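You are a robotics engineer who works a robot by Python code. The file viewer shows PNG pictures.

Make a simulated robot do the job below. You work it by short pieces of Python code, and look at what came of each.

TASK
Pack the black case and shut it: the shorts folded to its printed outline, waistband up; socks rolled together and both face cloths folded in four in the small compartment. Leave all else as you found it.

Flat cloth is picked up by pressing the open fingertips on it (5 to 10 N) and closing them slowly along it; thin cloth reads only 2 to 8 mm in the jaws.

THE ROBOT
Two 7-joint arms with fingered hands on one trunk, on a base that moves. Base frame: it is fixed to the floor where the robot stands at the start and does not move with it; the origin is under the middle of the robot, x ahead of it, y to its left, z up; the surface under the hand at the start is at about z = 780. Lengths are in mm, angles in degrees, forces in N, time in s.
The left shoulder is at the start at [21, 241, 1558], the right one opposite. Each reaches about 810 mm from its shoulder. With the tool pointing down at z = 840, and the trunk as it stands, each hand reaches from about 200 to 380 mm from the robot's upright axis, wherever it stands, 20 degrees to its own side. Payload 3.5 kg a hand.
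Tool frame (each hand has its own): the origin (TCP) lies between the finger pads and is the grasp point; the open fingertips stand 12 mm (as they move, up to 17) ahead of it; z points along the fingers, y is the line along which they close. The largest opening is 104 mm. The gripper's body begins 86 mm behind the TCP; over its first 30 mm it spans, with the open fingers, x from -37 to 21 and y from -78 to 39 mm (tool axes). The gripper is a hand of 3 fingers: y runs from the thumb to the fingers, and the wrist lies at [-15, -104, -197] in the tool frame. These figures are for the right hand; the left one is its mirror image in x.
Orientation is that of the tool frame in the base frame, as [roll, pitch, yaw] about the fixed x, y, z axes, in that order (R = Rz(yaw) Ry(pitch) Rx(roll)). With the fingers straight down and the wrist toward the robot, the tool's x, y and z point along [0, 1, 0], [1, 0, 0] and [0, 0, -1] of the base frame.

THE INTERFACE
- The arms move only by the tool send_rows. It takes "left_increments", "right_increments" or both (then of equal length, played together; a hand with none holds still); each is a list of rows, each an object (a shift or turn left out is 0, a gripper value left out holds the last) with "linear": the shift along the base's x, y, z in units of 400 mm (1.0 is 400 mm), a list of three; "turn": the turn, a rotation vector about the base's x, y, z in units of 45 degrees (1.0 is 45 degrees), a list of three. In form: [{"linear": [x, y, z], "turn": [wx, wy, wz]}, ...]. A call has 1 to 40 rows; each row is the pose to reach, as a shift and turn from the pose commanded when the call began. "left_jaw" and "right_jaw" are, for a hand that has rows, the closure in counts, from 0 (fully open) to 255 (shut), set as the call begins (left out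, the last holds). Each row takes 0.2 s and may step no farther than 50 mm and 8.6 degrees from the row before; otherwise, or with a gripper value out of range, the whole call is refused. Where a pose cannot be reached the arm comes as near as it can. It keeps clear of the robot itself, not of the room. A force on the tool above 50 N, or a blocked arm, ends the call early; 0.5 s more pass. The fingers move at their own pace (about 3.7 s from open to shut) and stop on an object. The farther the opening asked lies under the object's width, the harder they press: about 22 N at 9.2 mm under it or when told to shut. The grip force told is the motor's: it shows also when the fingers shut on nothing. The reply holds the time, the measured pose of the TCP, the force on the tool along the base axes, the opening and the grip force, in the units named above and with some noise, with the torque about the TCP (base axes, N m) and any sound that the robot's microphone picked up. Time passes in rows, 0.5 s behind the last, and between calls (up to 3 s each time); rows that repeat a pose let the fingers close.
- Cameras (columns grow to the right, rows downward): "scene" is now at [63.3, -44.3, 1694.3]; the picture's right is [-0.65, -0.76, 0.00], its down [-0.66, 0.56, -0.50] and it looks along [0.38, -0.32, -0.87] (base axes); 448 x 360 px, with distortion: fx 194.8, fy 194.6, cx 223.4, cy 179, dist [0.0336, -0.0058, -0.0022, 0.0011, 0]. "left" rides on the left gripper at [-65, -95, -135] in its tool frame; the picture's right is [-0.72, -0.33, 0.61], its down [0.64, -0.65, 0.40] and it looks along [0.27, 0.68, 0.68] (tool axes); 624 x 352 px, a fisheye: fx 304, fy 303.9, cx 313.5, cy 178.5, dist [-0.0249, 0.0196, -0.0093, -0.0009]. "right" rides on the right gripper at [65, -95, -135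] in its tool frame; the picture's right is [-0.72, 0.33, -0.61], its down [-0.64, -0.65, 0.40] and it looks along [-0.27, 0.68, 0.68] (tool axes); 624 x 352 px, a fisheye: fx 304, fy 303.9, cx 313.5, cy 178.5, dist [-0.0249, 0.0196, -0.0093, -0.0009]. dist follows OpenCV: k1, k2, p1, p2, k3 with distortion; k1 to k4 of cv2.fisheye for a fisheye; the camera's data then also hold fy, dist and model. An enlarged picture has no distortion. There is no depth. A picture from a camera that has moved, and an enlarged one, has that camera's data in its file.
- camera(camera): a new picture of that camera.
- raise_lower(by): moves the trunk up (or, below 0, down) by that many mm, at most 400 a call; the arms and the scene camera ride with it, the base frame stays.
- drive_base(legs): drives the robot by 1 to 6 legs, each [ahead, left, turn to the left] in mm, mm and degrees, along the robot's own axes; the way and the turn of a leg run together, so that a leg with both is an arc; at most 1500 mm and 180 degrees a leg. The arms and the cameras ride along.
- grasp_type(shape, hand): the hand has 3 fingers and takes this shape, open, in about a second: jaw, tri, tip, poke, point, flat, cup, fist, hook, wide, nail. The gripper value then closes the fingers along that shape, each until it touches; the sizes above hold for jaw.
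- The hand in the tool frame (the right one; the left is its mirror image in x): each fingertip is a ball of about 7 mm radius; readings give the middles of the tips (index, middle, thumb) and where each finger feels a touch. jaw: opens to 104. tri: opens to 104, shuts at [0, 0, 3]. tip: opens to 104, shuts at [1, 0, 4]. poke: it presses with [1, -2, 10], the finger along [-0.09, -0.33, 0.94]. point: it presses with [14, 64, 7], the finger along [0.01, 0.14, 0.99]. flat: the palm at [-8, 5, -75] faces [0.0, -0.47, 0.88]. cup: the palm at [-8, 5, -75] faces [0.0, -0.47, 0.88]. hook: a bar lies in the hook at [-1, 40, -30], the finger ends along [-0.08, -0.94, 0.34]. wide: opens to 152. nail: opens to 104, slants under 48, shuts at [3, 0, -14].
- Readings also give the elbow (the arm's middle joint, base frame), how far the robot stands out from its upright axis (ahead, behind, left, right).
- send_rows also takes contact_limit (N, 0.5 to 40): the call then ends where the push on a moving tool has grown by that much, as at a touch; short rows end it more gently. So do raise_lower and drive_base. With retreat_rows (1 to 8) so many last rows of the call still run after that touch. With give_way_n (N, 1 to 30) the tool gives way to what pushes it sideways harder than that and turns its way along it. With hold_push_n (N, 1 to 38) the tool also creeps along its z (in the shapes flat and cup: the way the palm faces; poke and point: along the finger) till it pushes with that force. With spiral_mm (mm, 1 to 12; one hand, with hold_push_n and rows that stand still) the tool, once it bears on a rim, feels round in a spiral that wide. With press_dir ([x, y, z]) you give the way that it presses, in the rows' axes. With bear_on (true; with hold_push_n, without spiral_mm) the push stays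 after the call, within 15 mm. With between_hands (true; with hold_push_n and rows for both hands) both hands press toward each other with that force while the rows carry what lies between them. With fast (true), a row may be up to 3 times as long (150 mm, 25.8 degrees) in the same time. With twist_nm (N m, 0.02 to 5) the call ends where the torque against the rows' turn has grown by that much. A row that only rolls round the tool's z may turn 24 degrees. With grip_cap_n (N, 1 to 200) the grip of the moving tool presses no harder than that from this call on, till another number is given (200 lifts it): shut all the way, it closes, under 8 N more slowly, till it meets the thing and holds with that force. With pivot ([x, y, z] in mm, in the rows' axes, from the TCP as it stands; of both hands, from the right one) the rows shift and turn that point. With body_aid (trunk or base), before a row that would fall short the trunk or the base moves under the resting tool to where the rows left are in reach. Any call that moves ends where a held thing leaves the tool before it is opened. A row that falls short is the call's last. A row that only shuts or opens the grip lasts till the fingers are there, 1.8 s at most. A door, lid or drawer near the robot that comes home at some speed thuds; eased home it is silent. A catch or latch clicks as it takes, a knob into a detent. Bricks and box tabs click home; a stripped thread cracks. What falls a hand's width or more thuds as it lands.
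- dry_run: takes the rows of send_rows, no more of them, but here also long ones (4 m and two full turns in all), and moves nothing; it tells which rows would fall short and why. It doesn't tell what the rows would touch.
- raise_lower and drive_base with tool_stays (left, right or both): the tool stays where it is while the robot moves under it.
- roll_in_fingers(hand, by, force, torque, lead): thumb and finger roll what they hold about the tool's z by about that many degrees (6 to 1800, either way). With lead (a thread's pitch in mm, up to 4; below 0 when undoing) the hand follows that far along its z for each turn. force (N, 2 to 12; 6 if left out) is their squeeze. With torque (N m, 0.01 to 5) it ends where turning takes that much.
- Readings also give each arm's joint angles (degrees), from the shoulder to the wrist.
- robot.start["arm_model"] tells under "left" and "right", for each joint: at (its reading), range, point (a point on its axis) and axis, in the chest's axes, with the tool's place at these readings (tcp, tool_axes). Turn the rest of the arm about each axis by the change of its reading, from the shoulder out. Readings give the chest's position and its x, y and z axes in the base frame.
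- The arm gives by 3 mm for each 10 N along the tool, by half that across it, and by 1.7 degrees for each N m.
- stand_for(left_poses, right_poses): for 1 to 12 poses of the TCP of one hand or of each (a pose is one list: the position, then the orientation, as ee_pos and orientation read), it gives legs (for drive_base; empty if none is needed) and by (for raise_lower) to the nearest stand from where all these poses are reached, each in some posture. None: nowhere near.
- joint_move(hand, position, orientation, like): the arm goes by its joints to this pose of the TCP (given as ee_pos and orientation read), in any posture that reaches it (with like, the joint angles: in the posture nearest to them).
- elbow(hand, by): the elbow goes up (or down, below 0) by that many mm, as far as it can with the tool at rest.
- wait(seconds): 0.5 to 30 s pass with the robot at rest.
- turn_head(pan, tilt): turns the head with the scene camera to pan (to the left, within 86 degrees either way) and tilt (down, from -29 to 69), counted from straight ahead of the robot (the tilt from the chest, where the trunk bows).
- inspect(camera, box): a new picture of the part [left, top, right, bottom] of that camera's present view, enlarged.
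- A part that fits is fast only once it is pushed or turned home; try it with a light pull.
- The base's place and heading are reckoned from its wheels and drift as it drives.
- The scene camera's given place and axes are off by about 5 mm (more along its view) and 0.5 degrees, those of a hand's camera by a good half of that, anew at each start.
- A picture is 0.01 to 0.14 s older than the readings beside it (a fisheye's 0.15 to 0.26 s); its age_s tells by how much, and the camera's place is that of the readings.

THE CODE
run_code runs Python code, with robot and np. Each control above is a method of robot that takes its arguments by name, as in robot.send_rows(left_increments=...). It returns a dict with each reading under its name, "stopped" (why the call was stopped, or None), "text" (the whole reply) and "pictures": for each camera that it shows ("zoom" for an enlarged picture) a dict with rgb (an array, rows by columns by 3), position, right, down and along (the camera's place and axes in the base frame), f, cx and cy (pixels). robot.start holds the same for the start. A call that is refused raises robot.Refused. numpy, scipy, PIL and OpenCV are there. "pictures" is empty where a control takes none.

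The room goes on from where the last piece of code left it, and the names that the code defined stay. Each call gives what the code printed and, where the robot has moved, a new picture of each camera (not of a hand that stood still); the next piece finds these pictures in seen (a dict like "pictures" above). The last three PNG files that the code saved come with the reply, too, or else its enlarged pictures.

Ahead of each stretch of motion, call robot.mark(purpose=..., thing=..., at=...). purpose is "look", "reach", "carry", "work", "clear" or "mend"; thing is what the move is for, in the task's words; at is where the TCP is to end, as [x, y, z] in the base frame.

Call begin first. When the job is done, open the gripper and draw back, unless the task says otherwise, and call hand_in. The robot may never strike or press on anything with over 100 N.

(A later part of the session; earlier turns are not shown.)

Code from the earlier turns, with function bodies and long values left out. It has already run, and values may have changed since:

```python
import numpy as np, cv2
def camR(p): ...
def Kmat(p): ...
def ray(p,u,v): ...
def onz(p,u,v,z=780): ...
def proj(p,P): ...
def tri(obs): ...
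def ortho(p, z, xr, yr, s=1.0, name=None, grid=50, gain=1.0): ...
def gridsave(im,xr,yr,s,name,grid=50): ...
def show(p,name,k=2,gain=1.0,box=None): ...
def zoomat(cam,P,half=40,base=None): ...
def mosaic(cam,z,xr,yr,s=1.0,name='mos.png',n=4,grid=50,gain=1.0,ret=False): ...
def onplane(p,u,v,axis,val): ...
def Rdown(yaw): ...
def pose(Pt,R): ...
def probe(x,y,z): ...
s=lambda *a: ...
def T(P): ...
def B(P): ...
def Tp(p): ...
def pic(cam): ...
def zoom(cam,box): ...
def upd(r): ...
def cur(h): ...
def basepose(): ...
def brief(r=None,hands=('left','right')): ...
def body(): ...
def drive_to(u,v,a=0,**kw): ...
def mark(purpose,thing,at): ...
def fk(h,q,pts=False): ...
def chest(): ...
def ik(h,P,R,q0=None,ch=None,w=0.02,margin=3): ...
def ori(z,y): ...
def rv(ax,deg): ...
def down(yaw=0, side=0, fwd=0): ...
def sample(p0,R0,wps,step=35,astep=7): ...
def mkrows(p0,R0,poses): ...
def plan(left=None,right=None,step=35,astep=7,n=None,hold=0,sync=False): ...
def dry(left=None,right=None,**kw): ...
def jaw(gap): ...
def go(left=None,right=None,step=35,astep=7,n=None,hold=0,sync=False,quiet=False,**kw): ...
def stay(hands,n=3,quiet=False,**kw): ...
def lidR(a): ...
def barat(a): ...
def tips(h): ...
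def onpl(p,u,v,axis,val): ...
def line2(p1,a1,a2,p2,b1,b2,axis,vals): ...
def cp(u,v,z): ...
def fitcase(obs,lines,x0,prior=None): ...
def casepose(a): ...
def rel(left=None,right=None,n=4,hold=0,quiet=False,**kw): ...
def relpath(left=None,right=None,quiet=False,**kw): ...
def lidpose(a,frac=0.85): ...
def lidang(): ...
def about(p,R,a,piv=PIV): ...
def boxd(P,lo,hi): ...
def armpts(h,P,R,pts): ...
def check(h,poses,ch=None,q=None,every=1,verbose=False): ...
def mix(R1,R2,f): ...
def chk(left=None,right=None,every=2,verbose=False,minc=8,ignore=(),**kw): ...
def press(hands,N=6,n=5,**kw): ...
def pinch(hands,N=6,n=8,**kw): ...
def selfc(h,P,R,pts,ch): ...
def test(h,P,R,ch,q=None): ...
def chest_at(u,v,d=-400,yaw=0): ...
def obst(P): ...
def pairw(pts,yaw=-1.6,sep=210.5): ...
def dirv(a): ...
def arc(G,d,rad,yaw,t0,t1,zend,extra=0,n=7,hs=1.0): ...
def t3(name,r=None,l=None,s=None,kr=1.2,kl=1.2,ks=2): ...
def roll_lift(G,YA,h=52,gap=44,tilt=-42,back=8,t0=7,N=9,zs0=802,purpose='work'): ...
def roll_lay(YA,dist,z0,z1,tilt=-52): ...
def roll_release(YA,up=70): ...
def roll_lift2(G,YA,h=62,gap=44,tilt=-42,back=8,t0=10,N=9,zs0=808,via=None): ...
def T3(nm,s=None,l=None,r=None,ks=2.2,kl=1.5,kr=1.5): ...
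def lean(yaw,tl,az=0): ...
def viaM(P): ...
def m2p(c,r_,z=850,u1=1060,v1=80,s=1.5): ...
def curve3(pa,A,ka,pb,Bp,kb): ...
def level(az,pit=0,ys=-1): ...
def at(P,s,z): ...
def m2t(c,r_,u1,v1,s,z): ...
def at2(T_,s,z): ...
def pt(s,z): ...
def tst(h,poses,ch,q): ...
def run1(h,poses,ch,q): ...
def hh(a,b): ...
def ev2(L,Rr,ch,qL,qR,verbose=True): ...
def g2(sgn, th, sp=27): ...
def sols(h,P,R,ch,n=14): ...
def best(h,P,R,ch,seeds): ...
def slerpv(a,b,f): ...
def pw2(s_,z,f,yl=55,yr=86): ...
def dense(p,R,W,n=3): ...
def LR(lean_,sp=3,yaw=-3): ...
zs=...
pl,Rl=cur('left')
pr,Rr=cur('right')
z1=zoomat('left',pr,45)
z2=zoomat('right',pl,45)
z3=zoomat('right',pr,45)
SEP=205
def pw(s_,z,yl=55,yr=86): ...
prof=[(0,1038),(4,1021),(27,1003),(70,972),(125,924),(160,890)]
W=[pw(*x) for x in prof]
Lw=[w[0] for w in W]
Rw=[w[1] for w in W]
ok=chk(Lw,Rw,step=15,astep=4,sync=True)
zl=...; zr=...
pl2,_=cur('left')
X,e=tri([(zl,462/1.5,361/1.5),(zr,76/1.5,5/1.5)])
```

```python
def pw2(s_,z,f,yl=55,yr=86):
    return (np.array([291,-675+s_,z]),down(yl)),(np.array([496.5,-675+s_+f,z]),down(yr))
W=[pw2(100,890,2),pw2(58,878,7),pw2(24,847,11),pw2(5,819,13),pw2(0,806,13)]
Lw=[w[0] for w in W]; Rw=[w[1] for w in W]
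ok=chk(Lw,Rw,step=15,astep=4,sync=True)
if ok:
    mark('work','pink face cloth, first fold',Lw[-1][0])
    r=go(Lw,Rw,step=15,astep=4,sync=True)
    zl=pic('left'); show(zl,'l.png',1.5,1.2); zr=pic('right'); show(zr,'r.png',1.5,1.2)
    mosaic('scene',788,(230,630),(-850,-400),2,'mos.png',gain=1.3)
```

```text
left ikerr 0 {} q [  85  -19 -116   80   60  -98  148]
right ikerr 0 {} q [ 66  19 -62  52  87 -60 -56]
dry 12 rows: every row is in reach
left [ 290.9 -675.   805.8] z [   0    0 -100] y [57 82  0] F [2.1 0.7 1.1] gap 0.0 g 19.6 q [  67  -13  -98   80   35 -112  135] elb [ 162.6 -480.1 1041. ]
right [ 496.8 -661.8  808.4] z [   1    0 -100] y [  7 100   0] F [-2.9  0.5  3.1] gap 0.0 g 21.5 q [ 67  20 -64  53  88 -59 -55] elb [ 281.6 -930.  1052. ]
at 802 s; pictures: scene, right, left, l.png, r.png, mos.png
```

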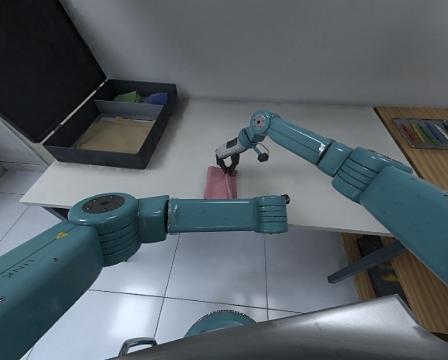

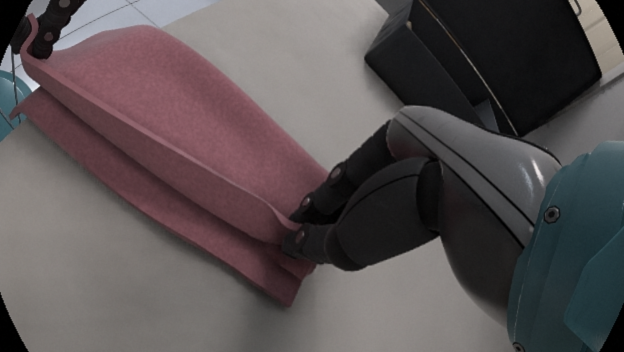

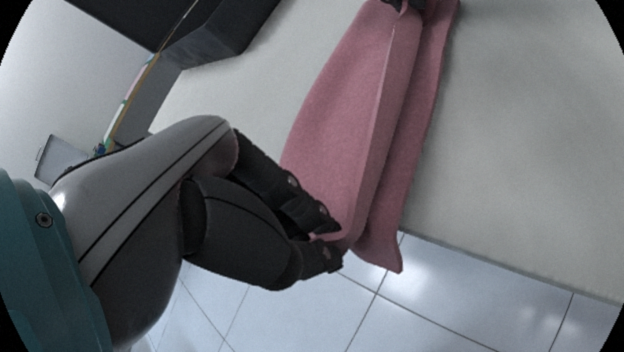

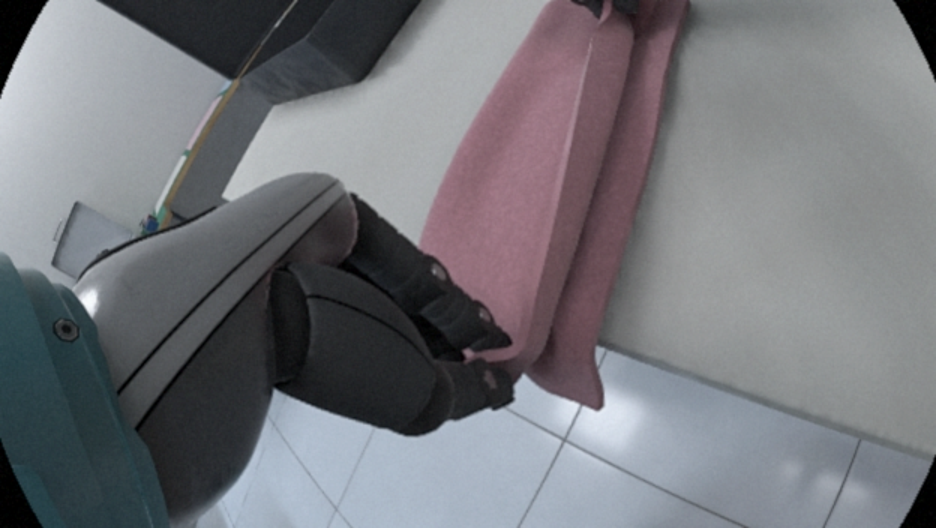

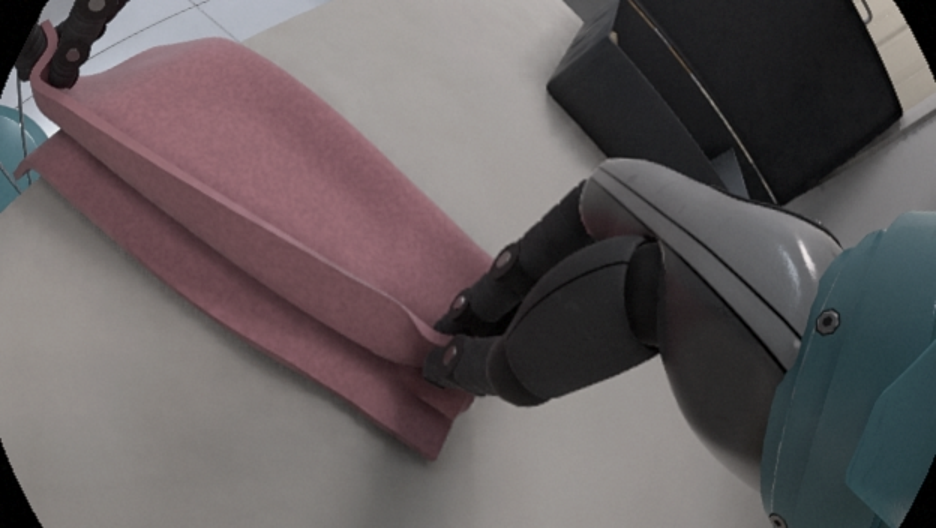

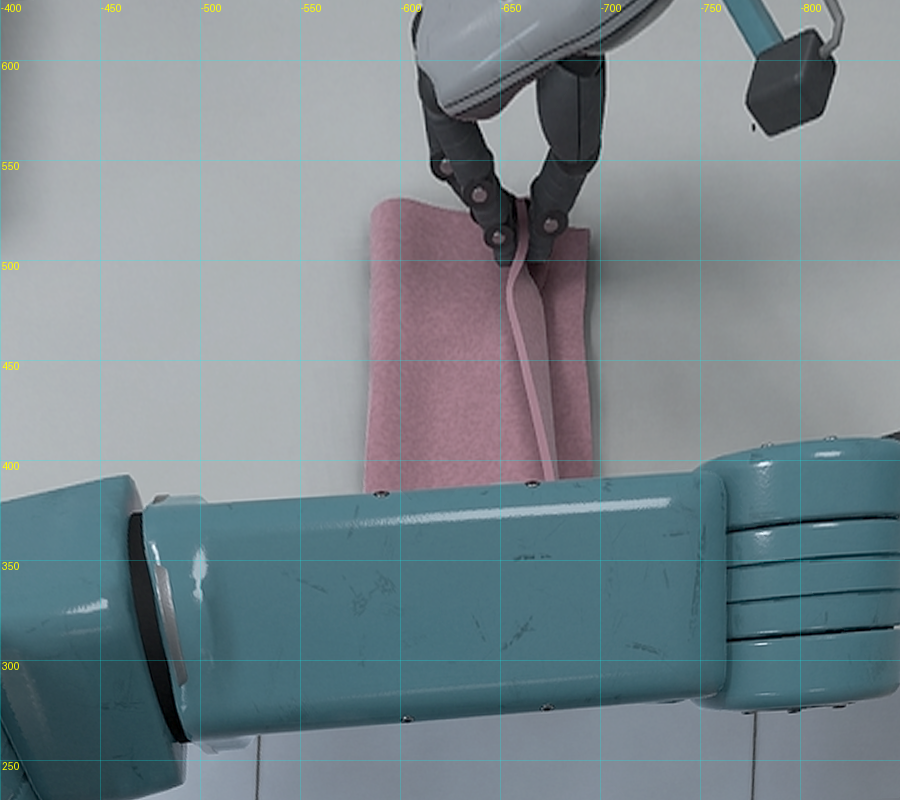

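```python
pl,Rl=cur('left'); pr,Rr=cur('right')
Lw=[(pl+[0,0,2],Rl),(pl+[-6,-4,22],Rl),(pl+[-8,25,60],down(45))]
Rw=[(pr+[0,-1,3],Rr),(pr+[8,-10,28],Rr),(pr+[10,-22,65],down(80))]
mark('clear','pink face cloth',Lw[-1][0])
r=go(Lw[:1],Rw[:1],n=1,hold=3,left_jaw=jaw(22),right_jaw=jaw(26),quiet=True)
r=go(Lw[1:],Rw[1:],step=12,astep=4,sync=True)
zl=pic('left'); show(zl,'l.png',1.5,1.2); zr=pic('right'); show(zr,'r.png',1.5,1.2)
mosaic('scene',788,(230,630),(-850,-400),2,'mos.png',gain=1.3)
```

```text
left [ 282.8 -649.7  866. ] z [   1    0 -100] y [71 71  1] F [0.3 0.6 0.5] gap 22.9 g 0.0 q [  76   -5  -97   99   41 -115  132] elb [ 184.2 -434.3 1080. ]
right [ 507.1 -683.9  873.4] z [   0    0 -100] y [17 99  0] F [-0.5 -0.2 -0.4] gap 27.3 g 0.0 q [ 70  28 -62  65  86 -62 -42] elb [ 286.6 -965.7 1076. ]
at 805 s; pictures: scene, right, left, l.png, r.png, mos.png
```

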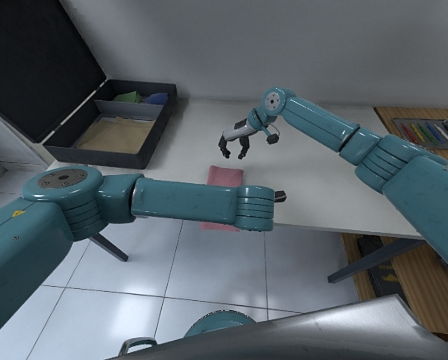

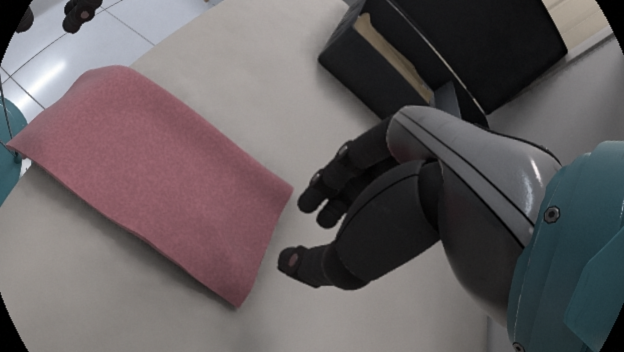

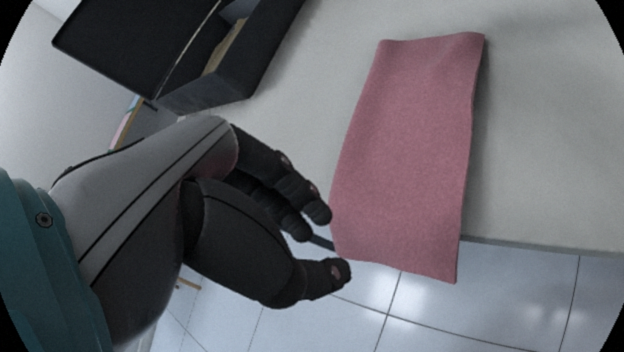

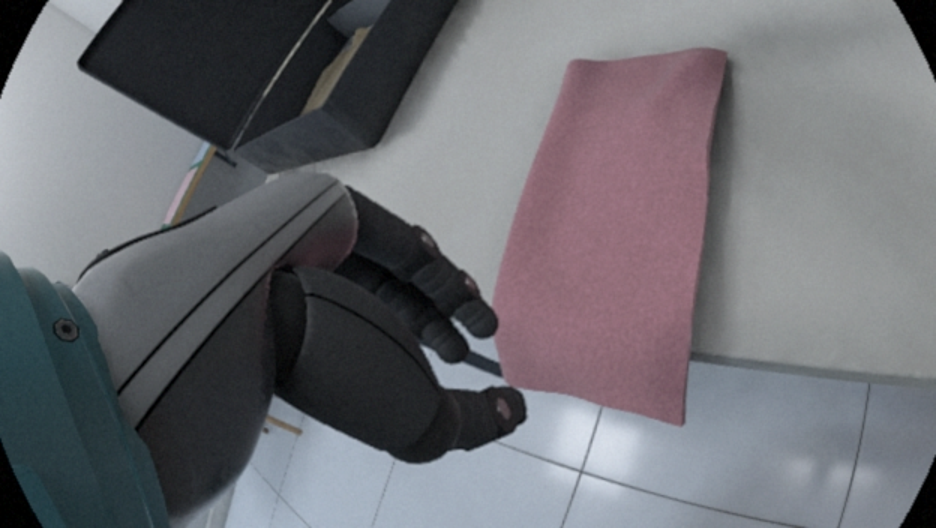

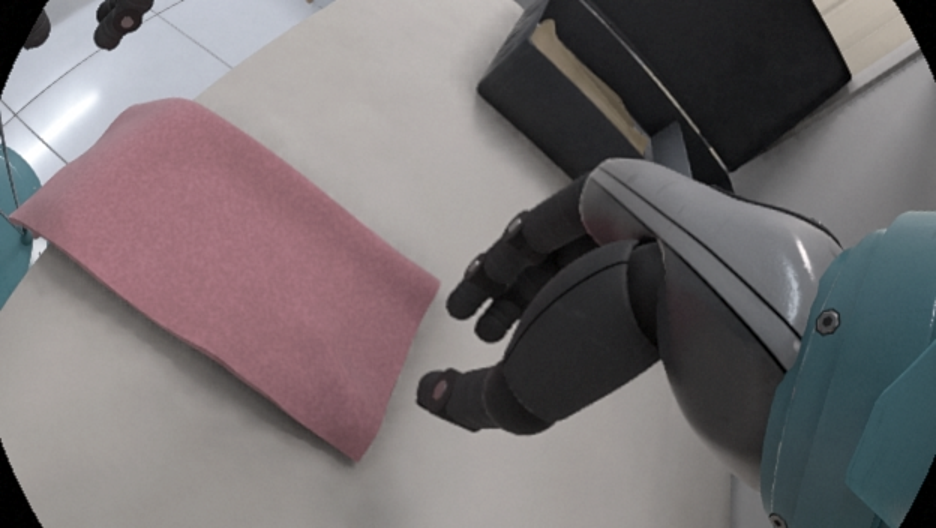

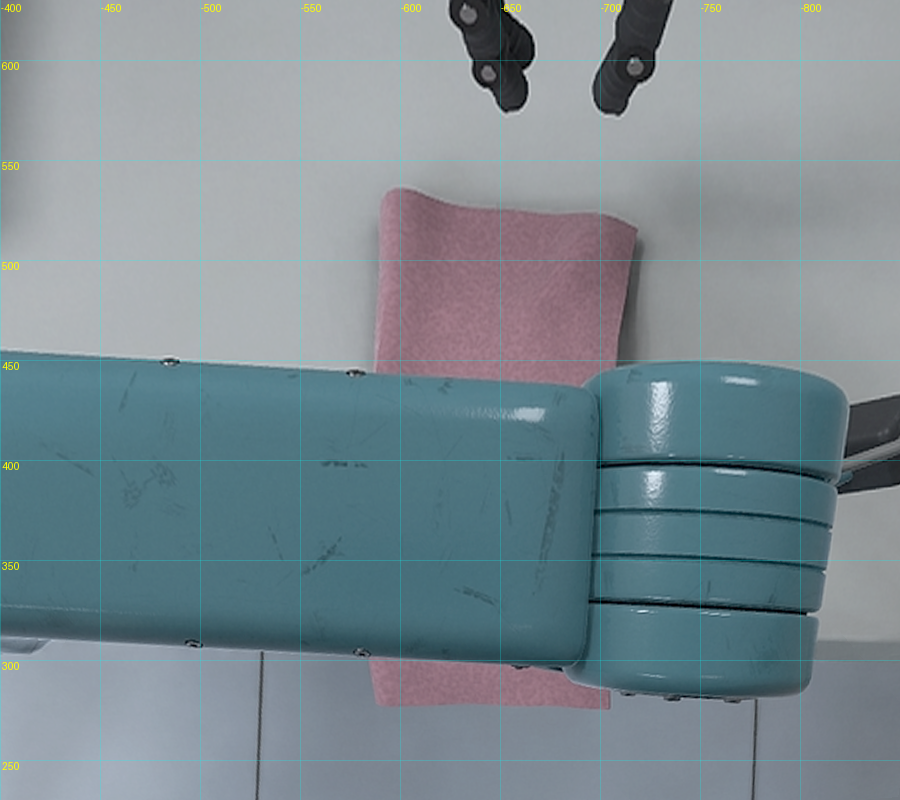

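```python
z1=zoomat('right',[490,-705,788],70); show(z1,'z1.png',1.3,1.7)
z2=zoomat('left',[470,-705,788],60); show(z2,'z2.png',1.3,1.7)
z3=zoomat('scene',[480,-690,788],16); show(z3,'z3.png',1.6,1.6)
X,e=tri([(zl,726/1.5,52/1.5),(zr,357/1.5,461/1.5)]); print('B top',X,e)
X,e=tri([(zl,571/1.5,61/1.5),(zr,440/1.5,283/1.5)]); print('far fold',X,e)
X,e=tri([(zl,683/1.5,425/1.5),(zr,9/1.5,217/1.5)]); print('A top',X,e)
```

```text
B top [ 515.1 -721.3  789.1] [1.9, 1.9]
far fold [ 524.8 -602.4  802.1] [1.0, 1.0]
A top [ 279.4 -704.7  764.7] [2.2, 2.2]
at 805 s; pictures: z1.png, z2.png, z3.png
```

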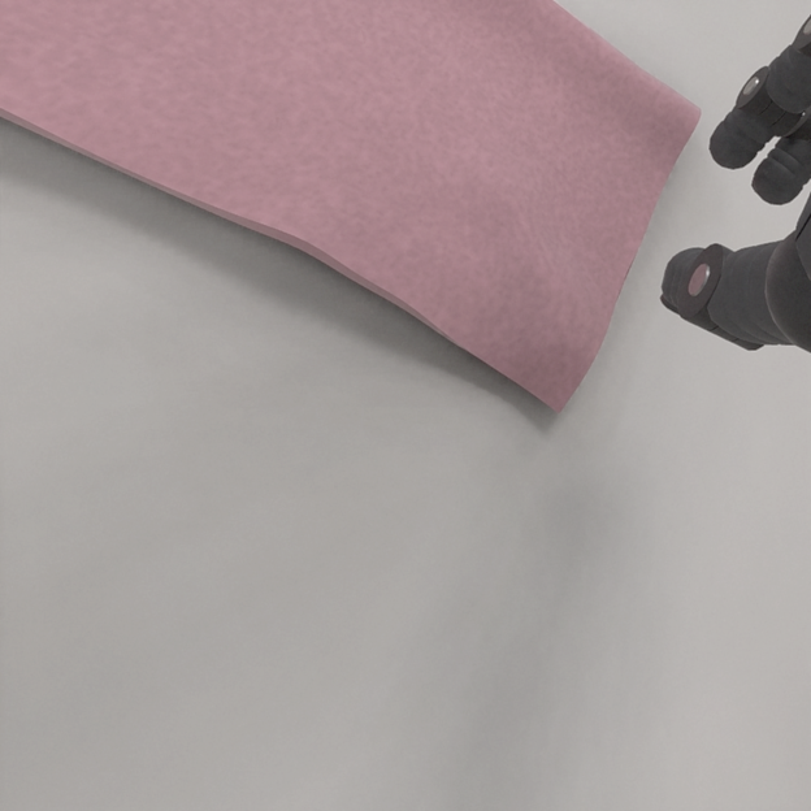

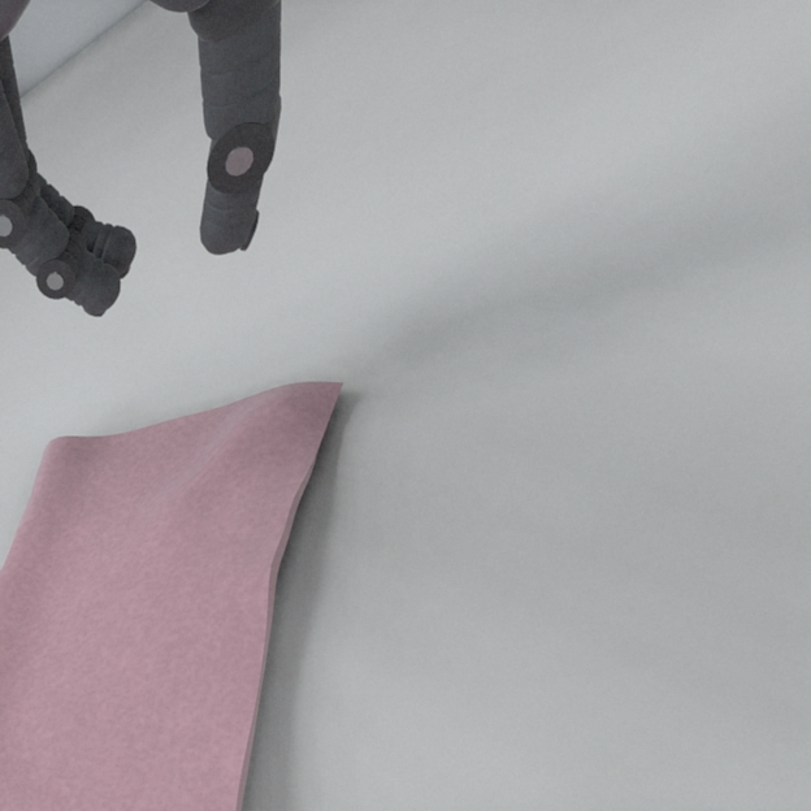

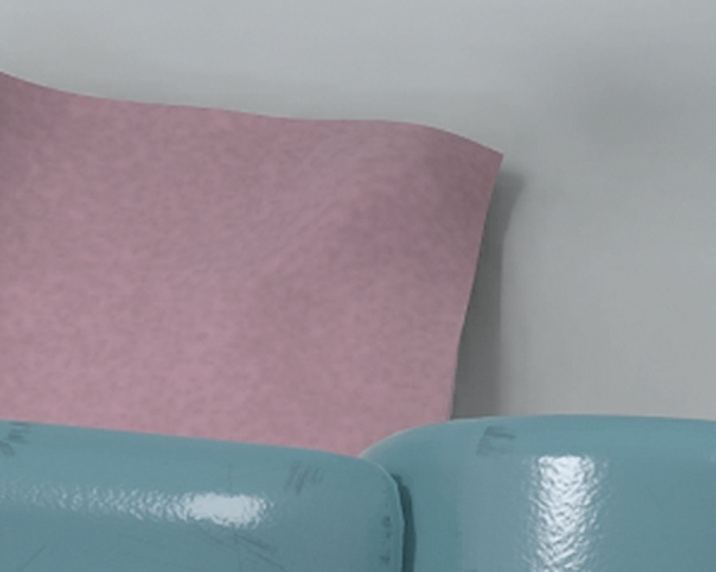

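```python
pl,Rl=cur('left'); pr,Rr=cur('right')
SP=36
GL=g2(1,78,SP); GR=g2(-1,78,SP)
preL=np.array([255,-588,778.]); preR=np.array([253,-703,777.])
Lw=[(np.array([300,-570,890.]),mix(Rl,GL,.25)),(np.array([295,-520,870.]),mix(Rl,GL,.55)),(np.array([255,-545,815.]),mix(Rl,GL,.85)),(preL,GL)]
Rw=[(np.array([470,-720,898.]),mix(Rr,GR,.25)),(np.array([370,-750,890.]),mix(Rr,GR,.55)),(np.array([262,-740,830.]),mix(Rr,GR,.85)),(preR,GR)]
ok=chk(Lw,Rw,step=25,astep=6,sync=True)
ok2=dry(Lw+[(np.array([306,-603,772.]),GL)],Rw+[(np.array([304,-688,772.]),GR)],step=25,astep=6,sync=True)
if ok2:
    mark('reach','pink face cloth, overhanging end',preL)
    r=go(Lw,Rw,step=25,astep=6,sync=True,left_jaw=jaw(62),right_jaw=jaw(62))
    print(tips('left'),tips('right'))
    zs=zoomat('scene',[300,-645,775],30); show(zs,'zs.png',1.5,1.3)
    zl=pic('left'); show(zl,'l.png',1.5,1.3); zr=pic('right'); show(zr,'r.png',1.5,1.3)
```

```text
left ikerr 0 {} q [  53   12 -144   65  -85 -103  163]
right ikerr 0 {} q [ -6  19 -46  74  30  71 -15]
dry 18 rows: every row is in reach
dry 20 rows: every row is in reach
left [ 254.4 -588.5  777.6] z [ 79 -59 -17] y [21  0 98] F [-2.5  1.3  4.2] gap 59.5 g 0.2 q [  45   20 -125   66 -101  -92  163] elb [  43.5 -327.4  950. ]
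right [ 252.8 -702.7  777.2] z [ 79  59 -16] y [21  0 98] F [2.7 1.5 3. ] gap 60.8 g 0.0 q [ -8  17 -40  74  24  70 -11] elb [ -30.4 -991.5  903. ]
[[ 262.5 -595.7  814.9]
 [ 271.8 -582.   812.7]
 [ 248.4 -590.3  739.2]] [[ 260.1 -695.4  815.2]
 [ 269.6 -708.6  812.7]
 [ 247.1 -700.1  737.8]]
at 809 s; pictures: scene, right, left, zs.png, l.png, r.png
```

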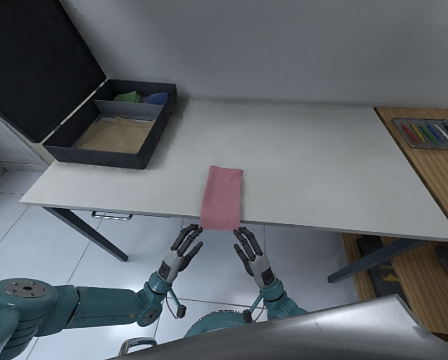

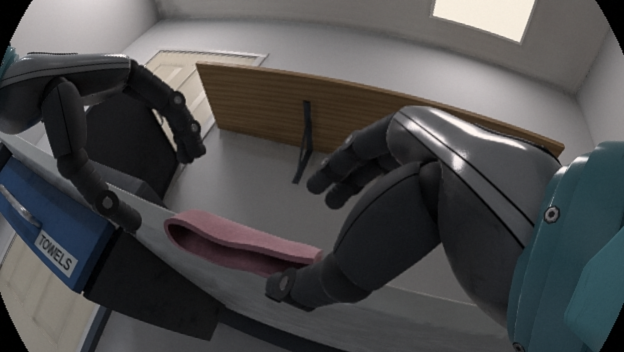

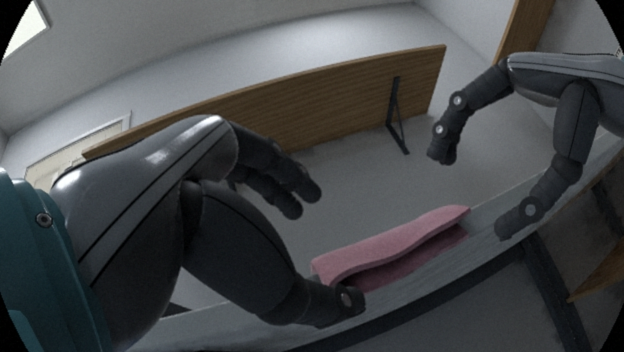

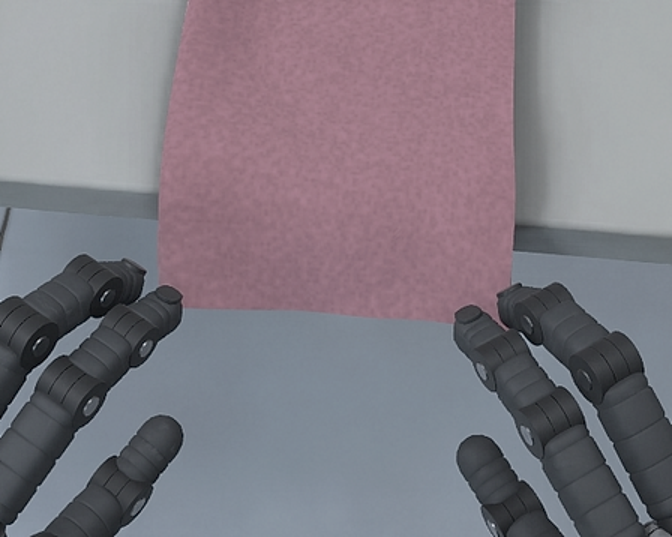

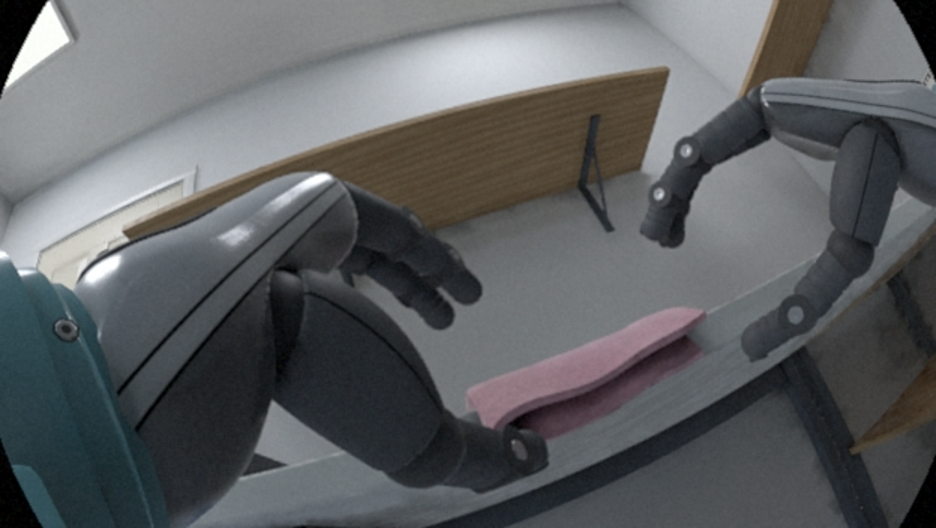

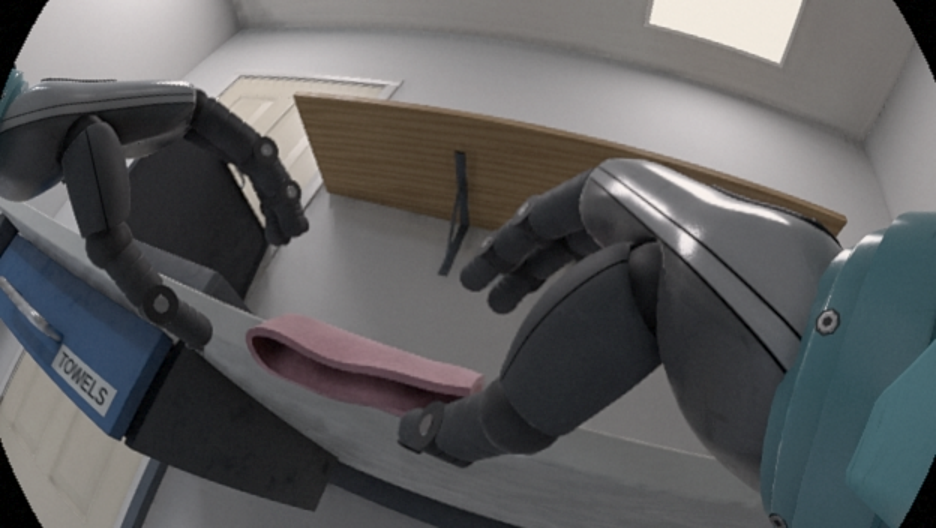

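```python
zl=zoomat('left',[292,-665,765],75); show(zl,'zl.png',1.3,1.7)
zr=zoomat('right',[292,-630,765],75); show(zr,'zr.png',1.3,1.7)
print('edge S',onz(zs,530/1.5,226/1.5,781),onz(zs,140/1.5,191/1.5,781))
print([proj(zs,t)*1.5 for t in np.vstack([tips('left'),tips('right')])])
```

```text
edge S [ 316.5 -712.1  781. ] [ 322.1 -574.8  781. ]
[array([[168.6, 314.7]]), array([[130.4, 287.7]]), array([[167.5, 442.6]]), array([[484.4, 338.9]]), array([[526.2, 315.8]]), array([[485.6, 466.1]])]
at 809 s; pictures: zl.png, zr.png
```

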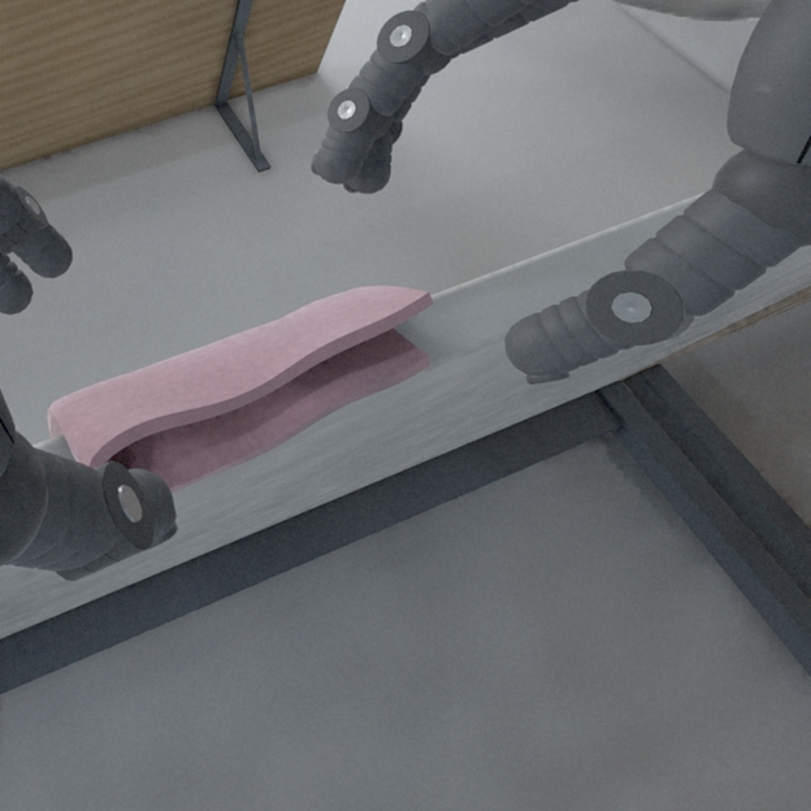

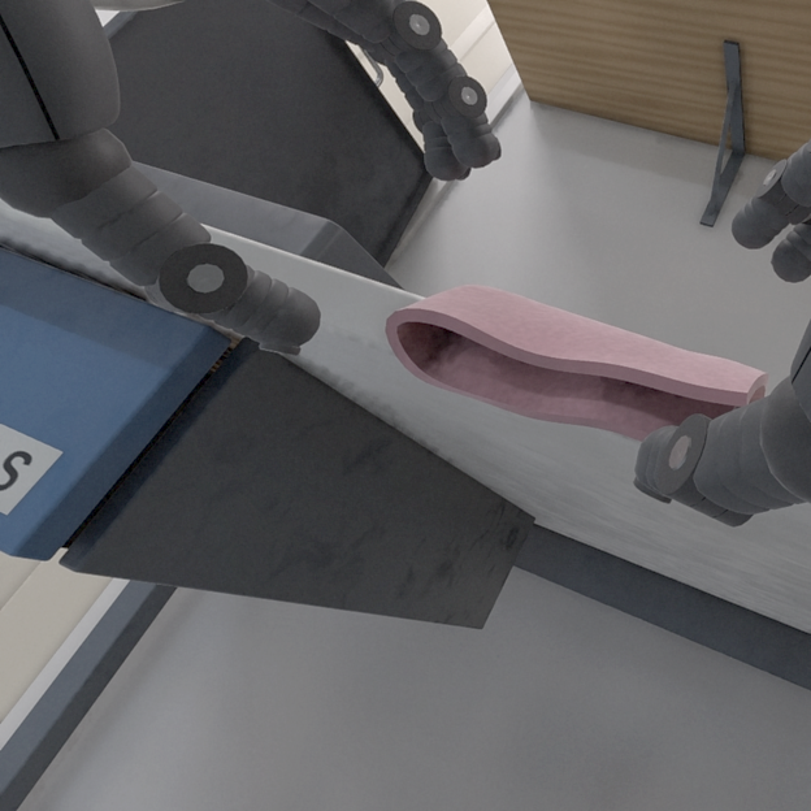

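```python
def onu(p,c,r_,u):
    a=onz(p,c,r_,700.);b=onz(p,c,r_,800.); t=(u-a[0])/(b[0]-a[0]); return a+(b-a)*t
for u in (280,288,296):
    print(u,'D',onu(zl,430/1.3,367/1.3,u),'A',onu(zl,431/1.3,298/1.3,u),'mid',onu(zl,250/1.3,457/1.3,u),'fold R',onu(zr,388/1.3,330/1.3,u),'botR',onu(zr,440/1.3,386/1.3,u))
T3('A',l=(431,298),r=(750,395),kl=1.3,kr=1.3)
```

```text
280 D [ 280.  -692.3  745.9] A [ 280.  -707.2  765.1] mid [ 280.  -628.6  740.9] fold R [ 280.  -598.6  756.8] botR [ 280.  -623.9  746.9]
288 D [ 288.  -697.8  747.2] A [ 288.  -713.3  767.2] mid [ 288.  -631.4  742. ] fold R [ 288.  -593.1  758.6] botR [ 288.  -619.5  748.2]
296 D [ 296.  -703.3  748.5] A [ 296.  -719.4  769.3] mid [ 296.  -634.1  743. ] fold R [ 296.  -587.6  760.4] botR [ 296.  -615.   749.6]
A [ 282.9 -710.6  770.6] [4.5, 4.5]
at 809 s; pictures: none, as the robot has not moved
```

```python
PL1=np.array([315,-605,773.]); PR1=np.array([312,-688,773.])
Lw=[(np.array([270,-594,773.]),GL),(PL1,GL)]; Rw=[(np.array([268,-698,773.]),GR),(PR1,GR)]
ok=dry(Lw,Rw,step=11,sync=True)
mark('reach','pink face cloth, overhanging end',PL1)
r=go(Lw,Rw,step=11,sync=True,left_jaw=jaw(72),right_jaw=jaw(72))
print(tips('left'),tips('right'))
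zl=zoomat('left',[300,-680,765],60); show(zl,'zl.png',1.1,1.7)
zr=zoomat('right',[300,-612,765],60); show(zr,'zr.png',1.1,1.7)
```

```text
dry 6 rows: every row is in reach
left [ 315.1 -604.8  773.7] z [ 79 -59 -17] y [20  0 98] F [-2.4  1.1  3.2] gap 70.7 g 0.2 q [  46   12 -122   51  -99  -88  172] elb [  62.6 -367.2  946. ]
right [ 312.6 -688.1  772.9] z [ 79  59 -17] y [21  0 98] F [2.5 1.5 2.2] gap 71.9 g 0.0 q [  0  14 -39  67  25  67  -7] elb [   9.4 -968.3  895. ]
[[ 322.7 -612.7  816.3]
 [ 333.5 -598.7  814.1]
 [ 308.7 -606.6  730.5]] [[ 321.7 -680.9  814.9]
 [ 330.9 -693.7  812.7]
 [ 306.2 -686.7  728.9]]
at 811 s; pictures: scene, right, left, zl.png, zr.png
```

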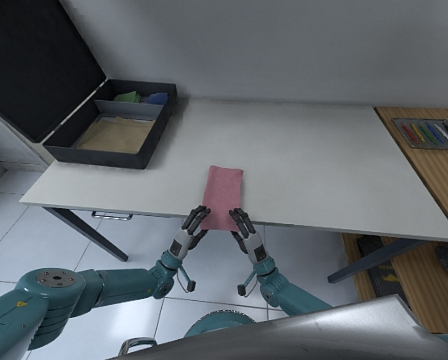

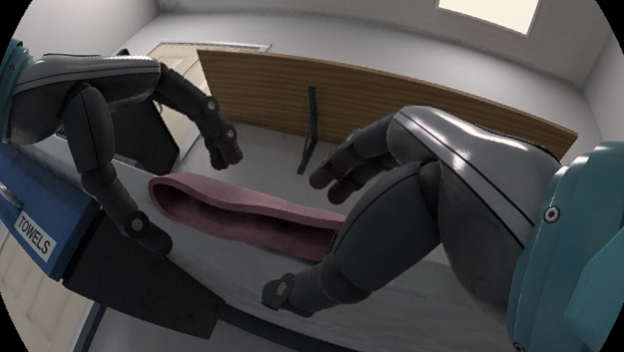

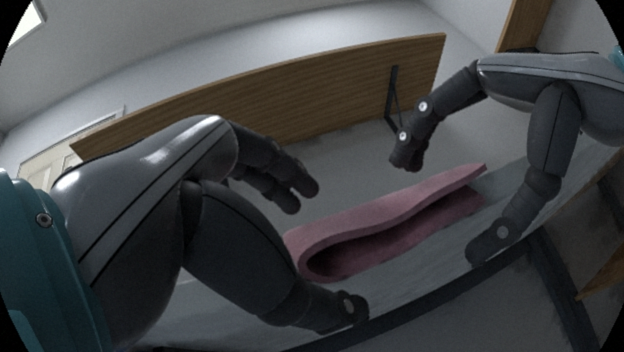

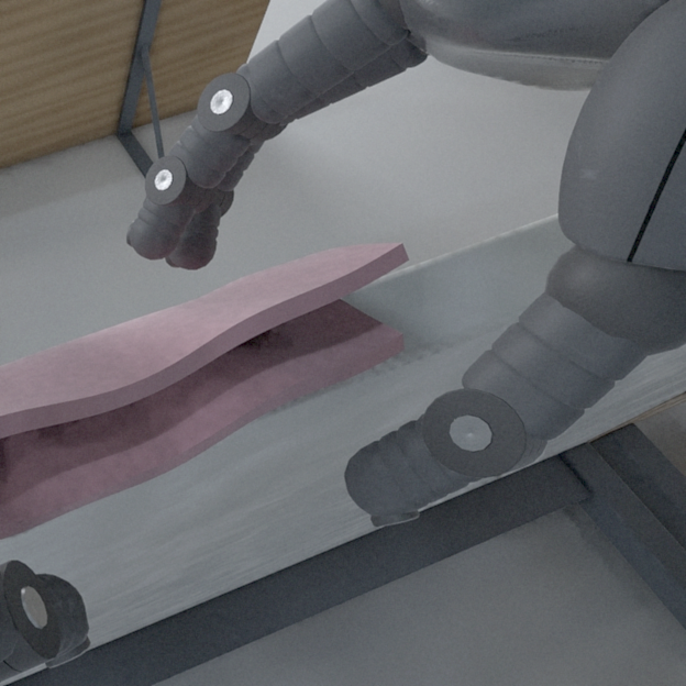

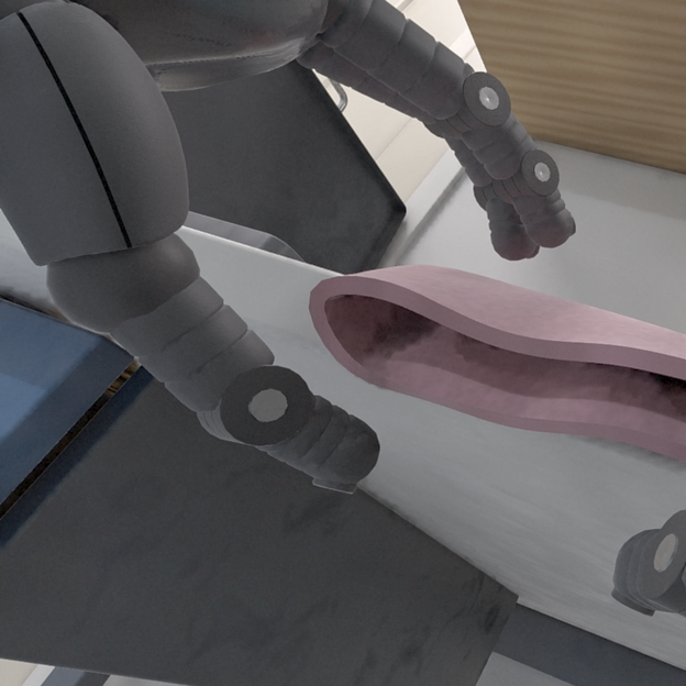

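```python
mark('work','pink face cloth, overhanging end',[301,-605,787])
pl,Rl=cur('left'); pr,Rr=cur('right')
Lw=[(np.array([310,-605,780.]),GL),(np.array([301,-605,787.]),GL)]; Rw=[(np.array([307.5,-688,780.]),GR),(np.array([298.5,-688,787.]),GR)]
r=go(Lw,Rw,step=1.6,sync=True,hold=2,left_jaw=255,right_jaw=255)
print(tips('left'),tips('right'))
zl=zoomat('left',cur('right')[0],55); show(zl,'zl.png',1.2,1.7)
zr=zoomat('right',cur('left')[0],55); show(zr,'zr.png',1.2,1.7)
mosaic('scene',790,(240,560),(-800,-480),2.4,'mos.png',gain=1.3)
```

```text
left [ 301.  -605.   786.5] z [ 79 -58 -17] y [21  0 98] F [-2.9  1.8  4.5] gap 0.0 g 20.3 q [  47   16 -122   61  -99  -87  166] elb [  61.7 -344.8  953. ]
right [ 297.5 -688.3  787.6] z [ 79  58 -17] y [21  0 98] F [1.8 2.9 5.2] gap 0.0 g 21.7 q [ -4  15 -38  74  25  64 -10] elb [  -8.3 -980.4  898. ]
[[ 301.5 -614.2  790.5]
 [ 312.2 -599.9  789. ]
 [ 301.4 -608.1  773.7]] [[ 297.6 -679.9  788.8]
 [ 308.6 -695.6  790.3]
 [ 297.4 -685.6  774.5]]
at 814 s; pictures: scene, right, left, zl.png, zr.png, mos.png
```

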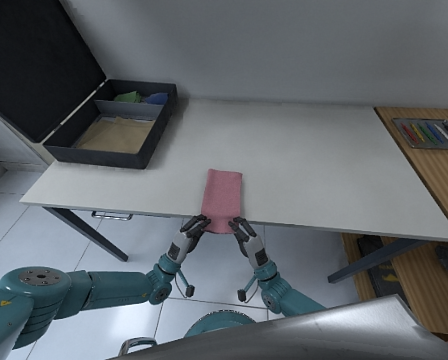

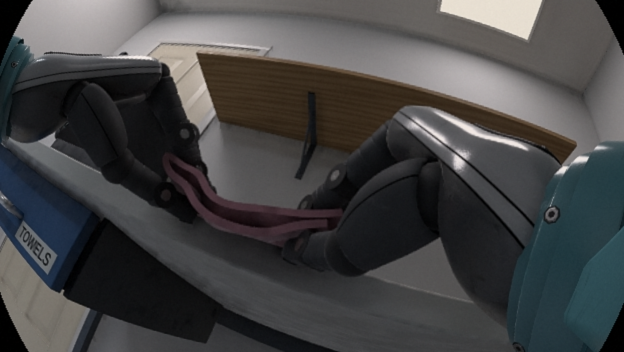

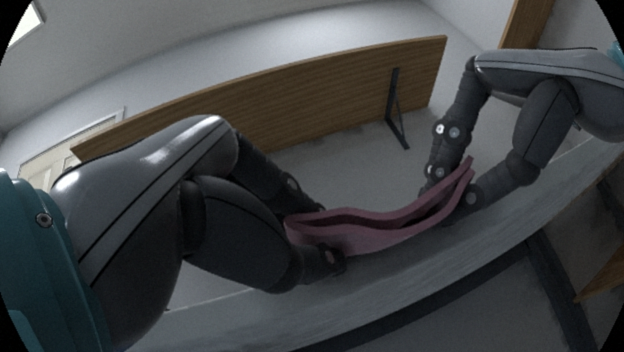

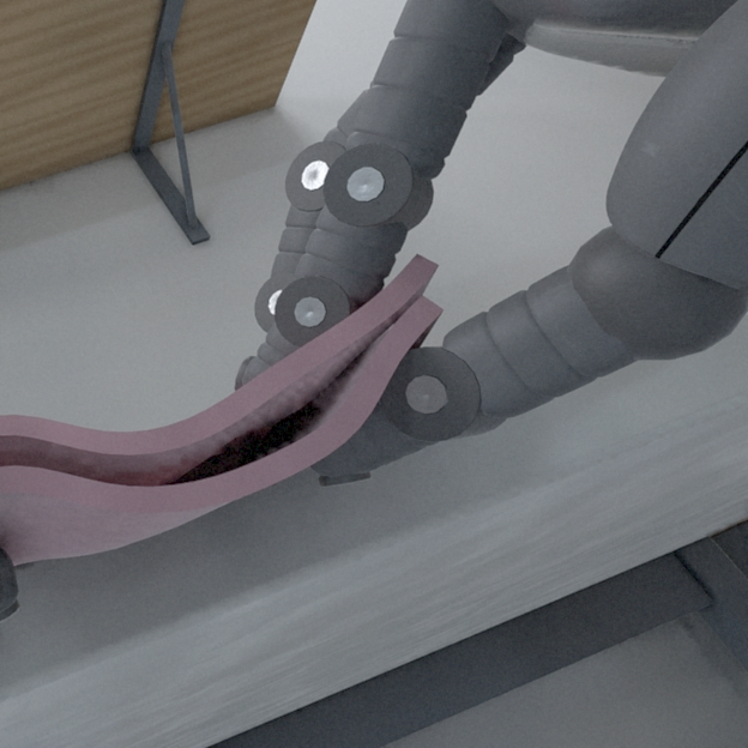

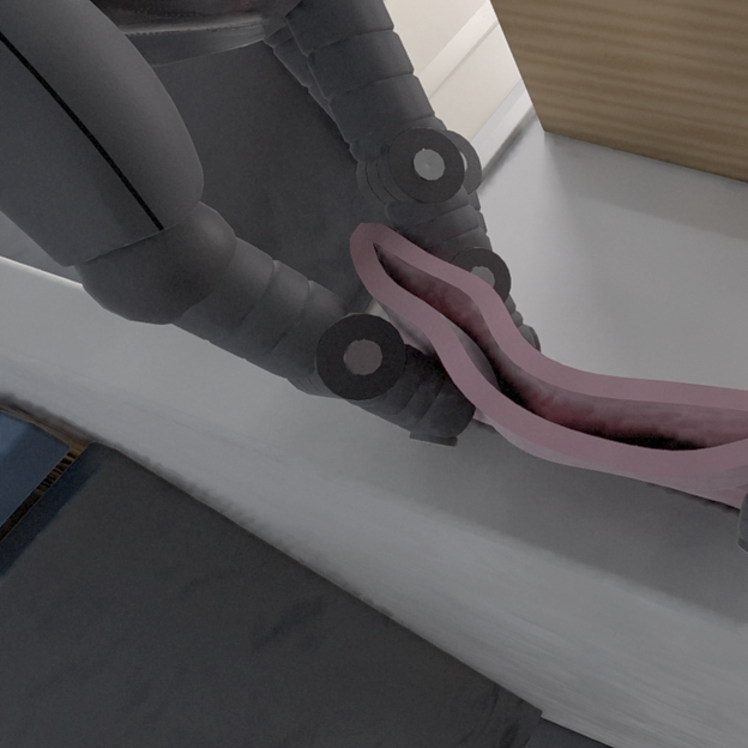

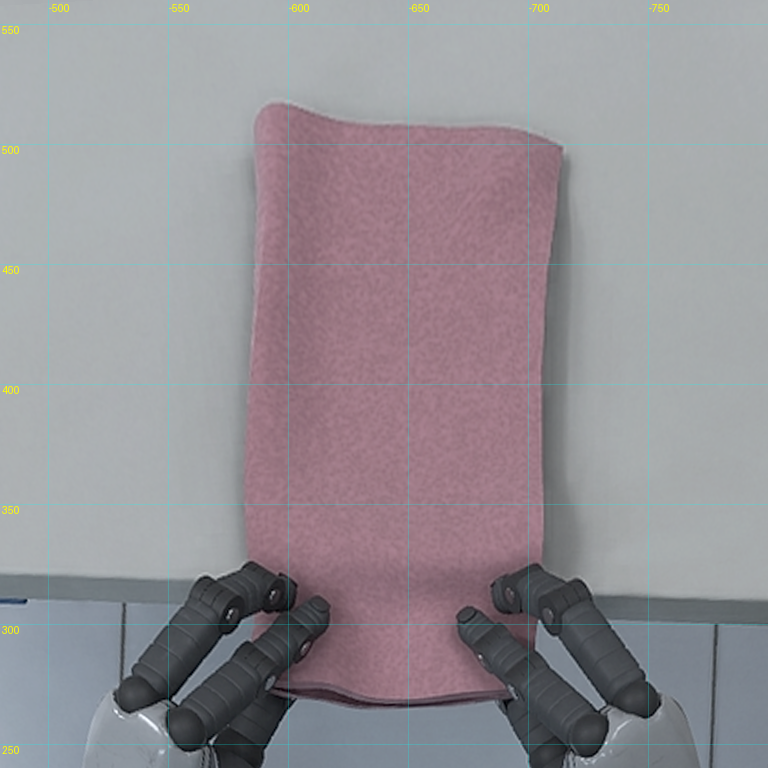

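```python
arc2=[(306,812,68,0),(318,840,54,0),(345,864,35,0),(385,874,14,-1),(422,860,-3,-2),(446,836,-14,-3)]
Lw=[(np.array([u+1.5,-605+dv,z]),g2(1,th,SP)) for u,z,th,dv in arc2]
Rw=[(np.array([u-1.5,-688+dv,z]),g2(-1,th,SP)) for u,z,th,dv in arc2]
ok=dry(Lw+[(np.array([461,-608,817]),g2(1,-22,SP))],Rw+[(np.array([457,-691,814]),g2(-1,-22,SP))],step=14,astep=4.5,sync=True)
if ok:
    mark('work','pink face cloth, second fold',Lw[-1][0])
    r=go(Lw,Rw,step=14,astep=4.5,sync=True)
    zl=pic('left'); show(zl,'l.png',1.5,1.2); zr=pic('right'); show(zr,'r.png',1.5,1.2)
    mosaic('scene',790,(280,600),(-800,-480),2.6,'mos.png',gain=1.3)
```

```text
dry 23 rows: left hand would fall short: row 22, 23 (row 22: joint 3, 7 at its end (1 is at the shoulder); short by 6.0 mm and 3.0 degrees; another posture of the arm reaches the last pose; with body_aid the robot looks for a place from which the rows are in reach)
at 814 s; pictures: scene
```

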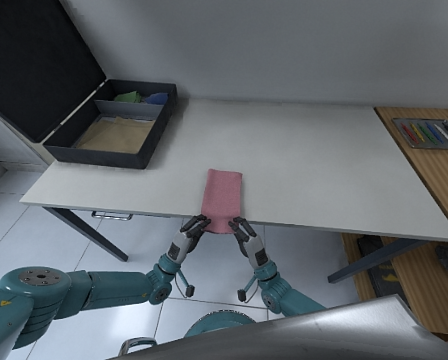

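```python
def path2(the,spe,yw):
    A=[(306,812,68,0),(318,840,54,0),(345,864,35,0),(385,874,14,-1),(422,860,the*0.2,-2),(446,836,the*0.65,-3),(459,816,the,-3)]
    L=[];R_=[]
    for i,(u,z,th,dv) in enumerate(A):
        f=i/(len(A)-1); sp=SP+(spe-SP)*f
        L.append((np.array([u+1.5,-605+dv,z]),rv([0,0,1],-yw*f)*g2(1,th,sp))); R_.append((np.array([u-1.5,-688+dv,z]),rv([0,0,1],yw*f*0.5)*g2(-1,th,sp)))
    return L,R_
for prm in ((-14,36,0),(-20,36,10),(-20,30,10),(-20,42,0),(-16,30,0)):
    L,R_=path2(*prm); print(prm); dry(L,R_,step=14,astep=4.5,sync=True)
```

```text
(-14, 36, 0)
dry 23 rows: every row is in reach
(-20, 36, 10)
dry 23 rows: every row is in reach
(-20, 30, 10)
dry 23 rows: left hand would fall short: row 23 (row 23: joint 3, 7 at its end (1 is at the shoulder); short by 13.0 mm and 5.0 degrees; another posture of the arm reaches the last pose; with body_aid the robot looks for a place from which the rows are in reach)
(-20, 42, 0)
dry 23 rows: every row is in reach
(-16, 30, 0)
dry 23 rows: every row is in reach
at 814 s; pictures: scene
```

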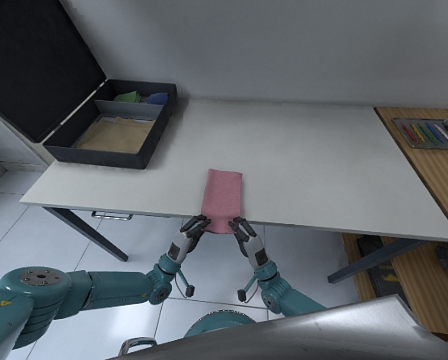

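```python
L,R_=path2(-15,38,3)
ok=dry(L,R_,step=14,astep=4.5,sync=True)
if ok:
    mark('work','pink face cloth, second fold',L[-1][0])
    r=go(L,R_,step=14,astep=4.5,sync=True)
    zl=pic('left'); show(zl,'l.png',1.5,1.2); zr=pic('right'); show(zr,'r.png',1.5,1.2)
    mosaic('scene',792,(280,600),(-800,-480),2.6,'mos.png',gain=1.3)
```

```text
dry 23 rows: every row is in reach
left [ 461.2 -608.   815.7] z [-23 -61 -76] y [ 97  -5 -26] F [-0.3  0.1  1.8] gap 0.0 g 20.2 q [  96   -2 -147   54   12   19  166] elb [ 200.4 -396.8 1161. ]
right [ 458.3 -690.7  815.4] z [-22  61 -76] y [ 96   3 -26] F [ 0.5 -1.4  2.4] gap 0.0 g 22.3 q [ 28  13 -13  91  34 -72  42] elb [ 151.8 -940.5  924. ]
at 820 s; pictures: scene, right, left, l.png, r.png, mos.png
```

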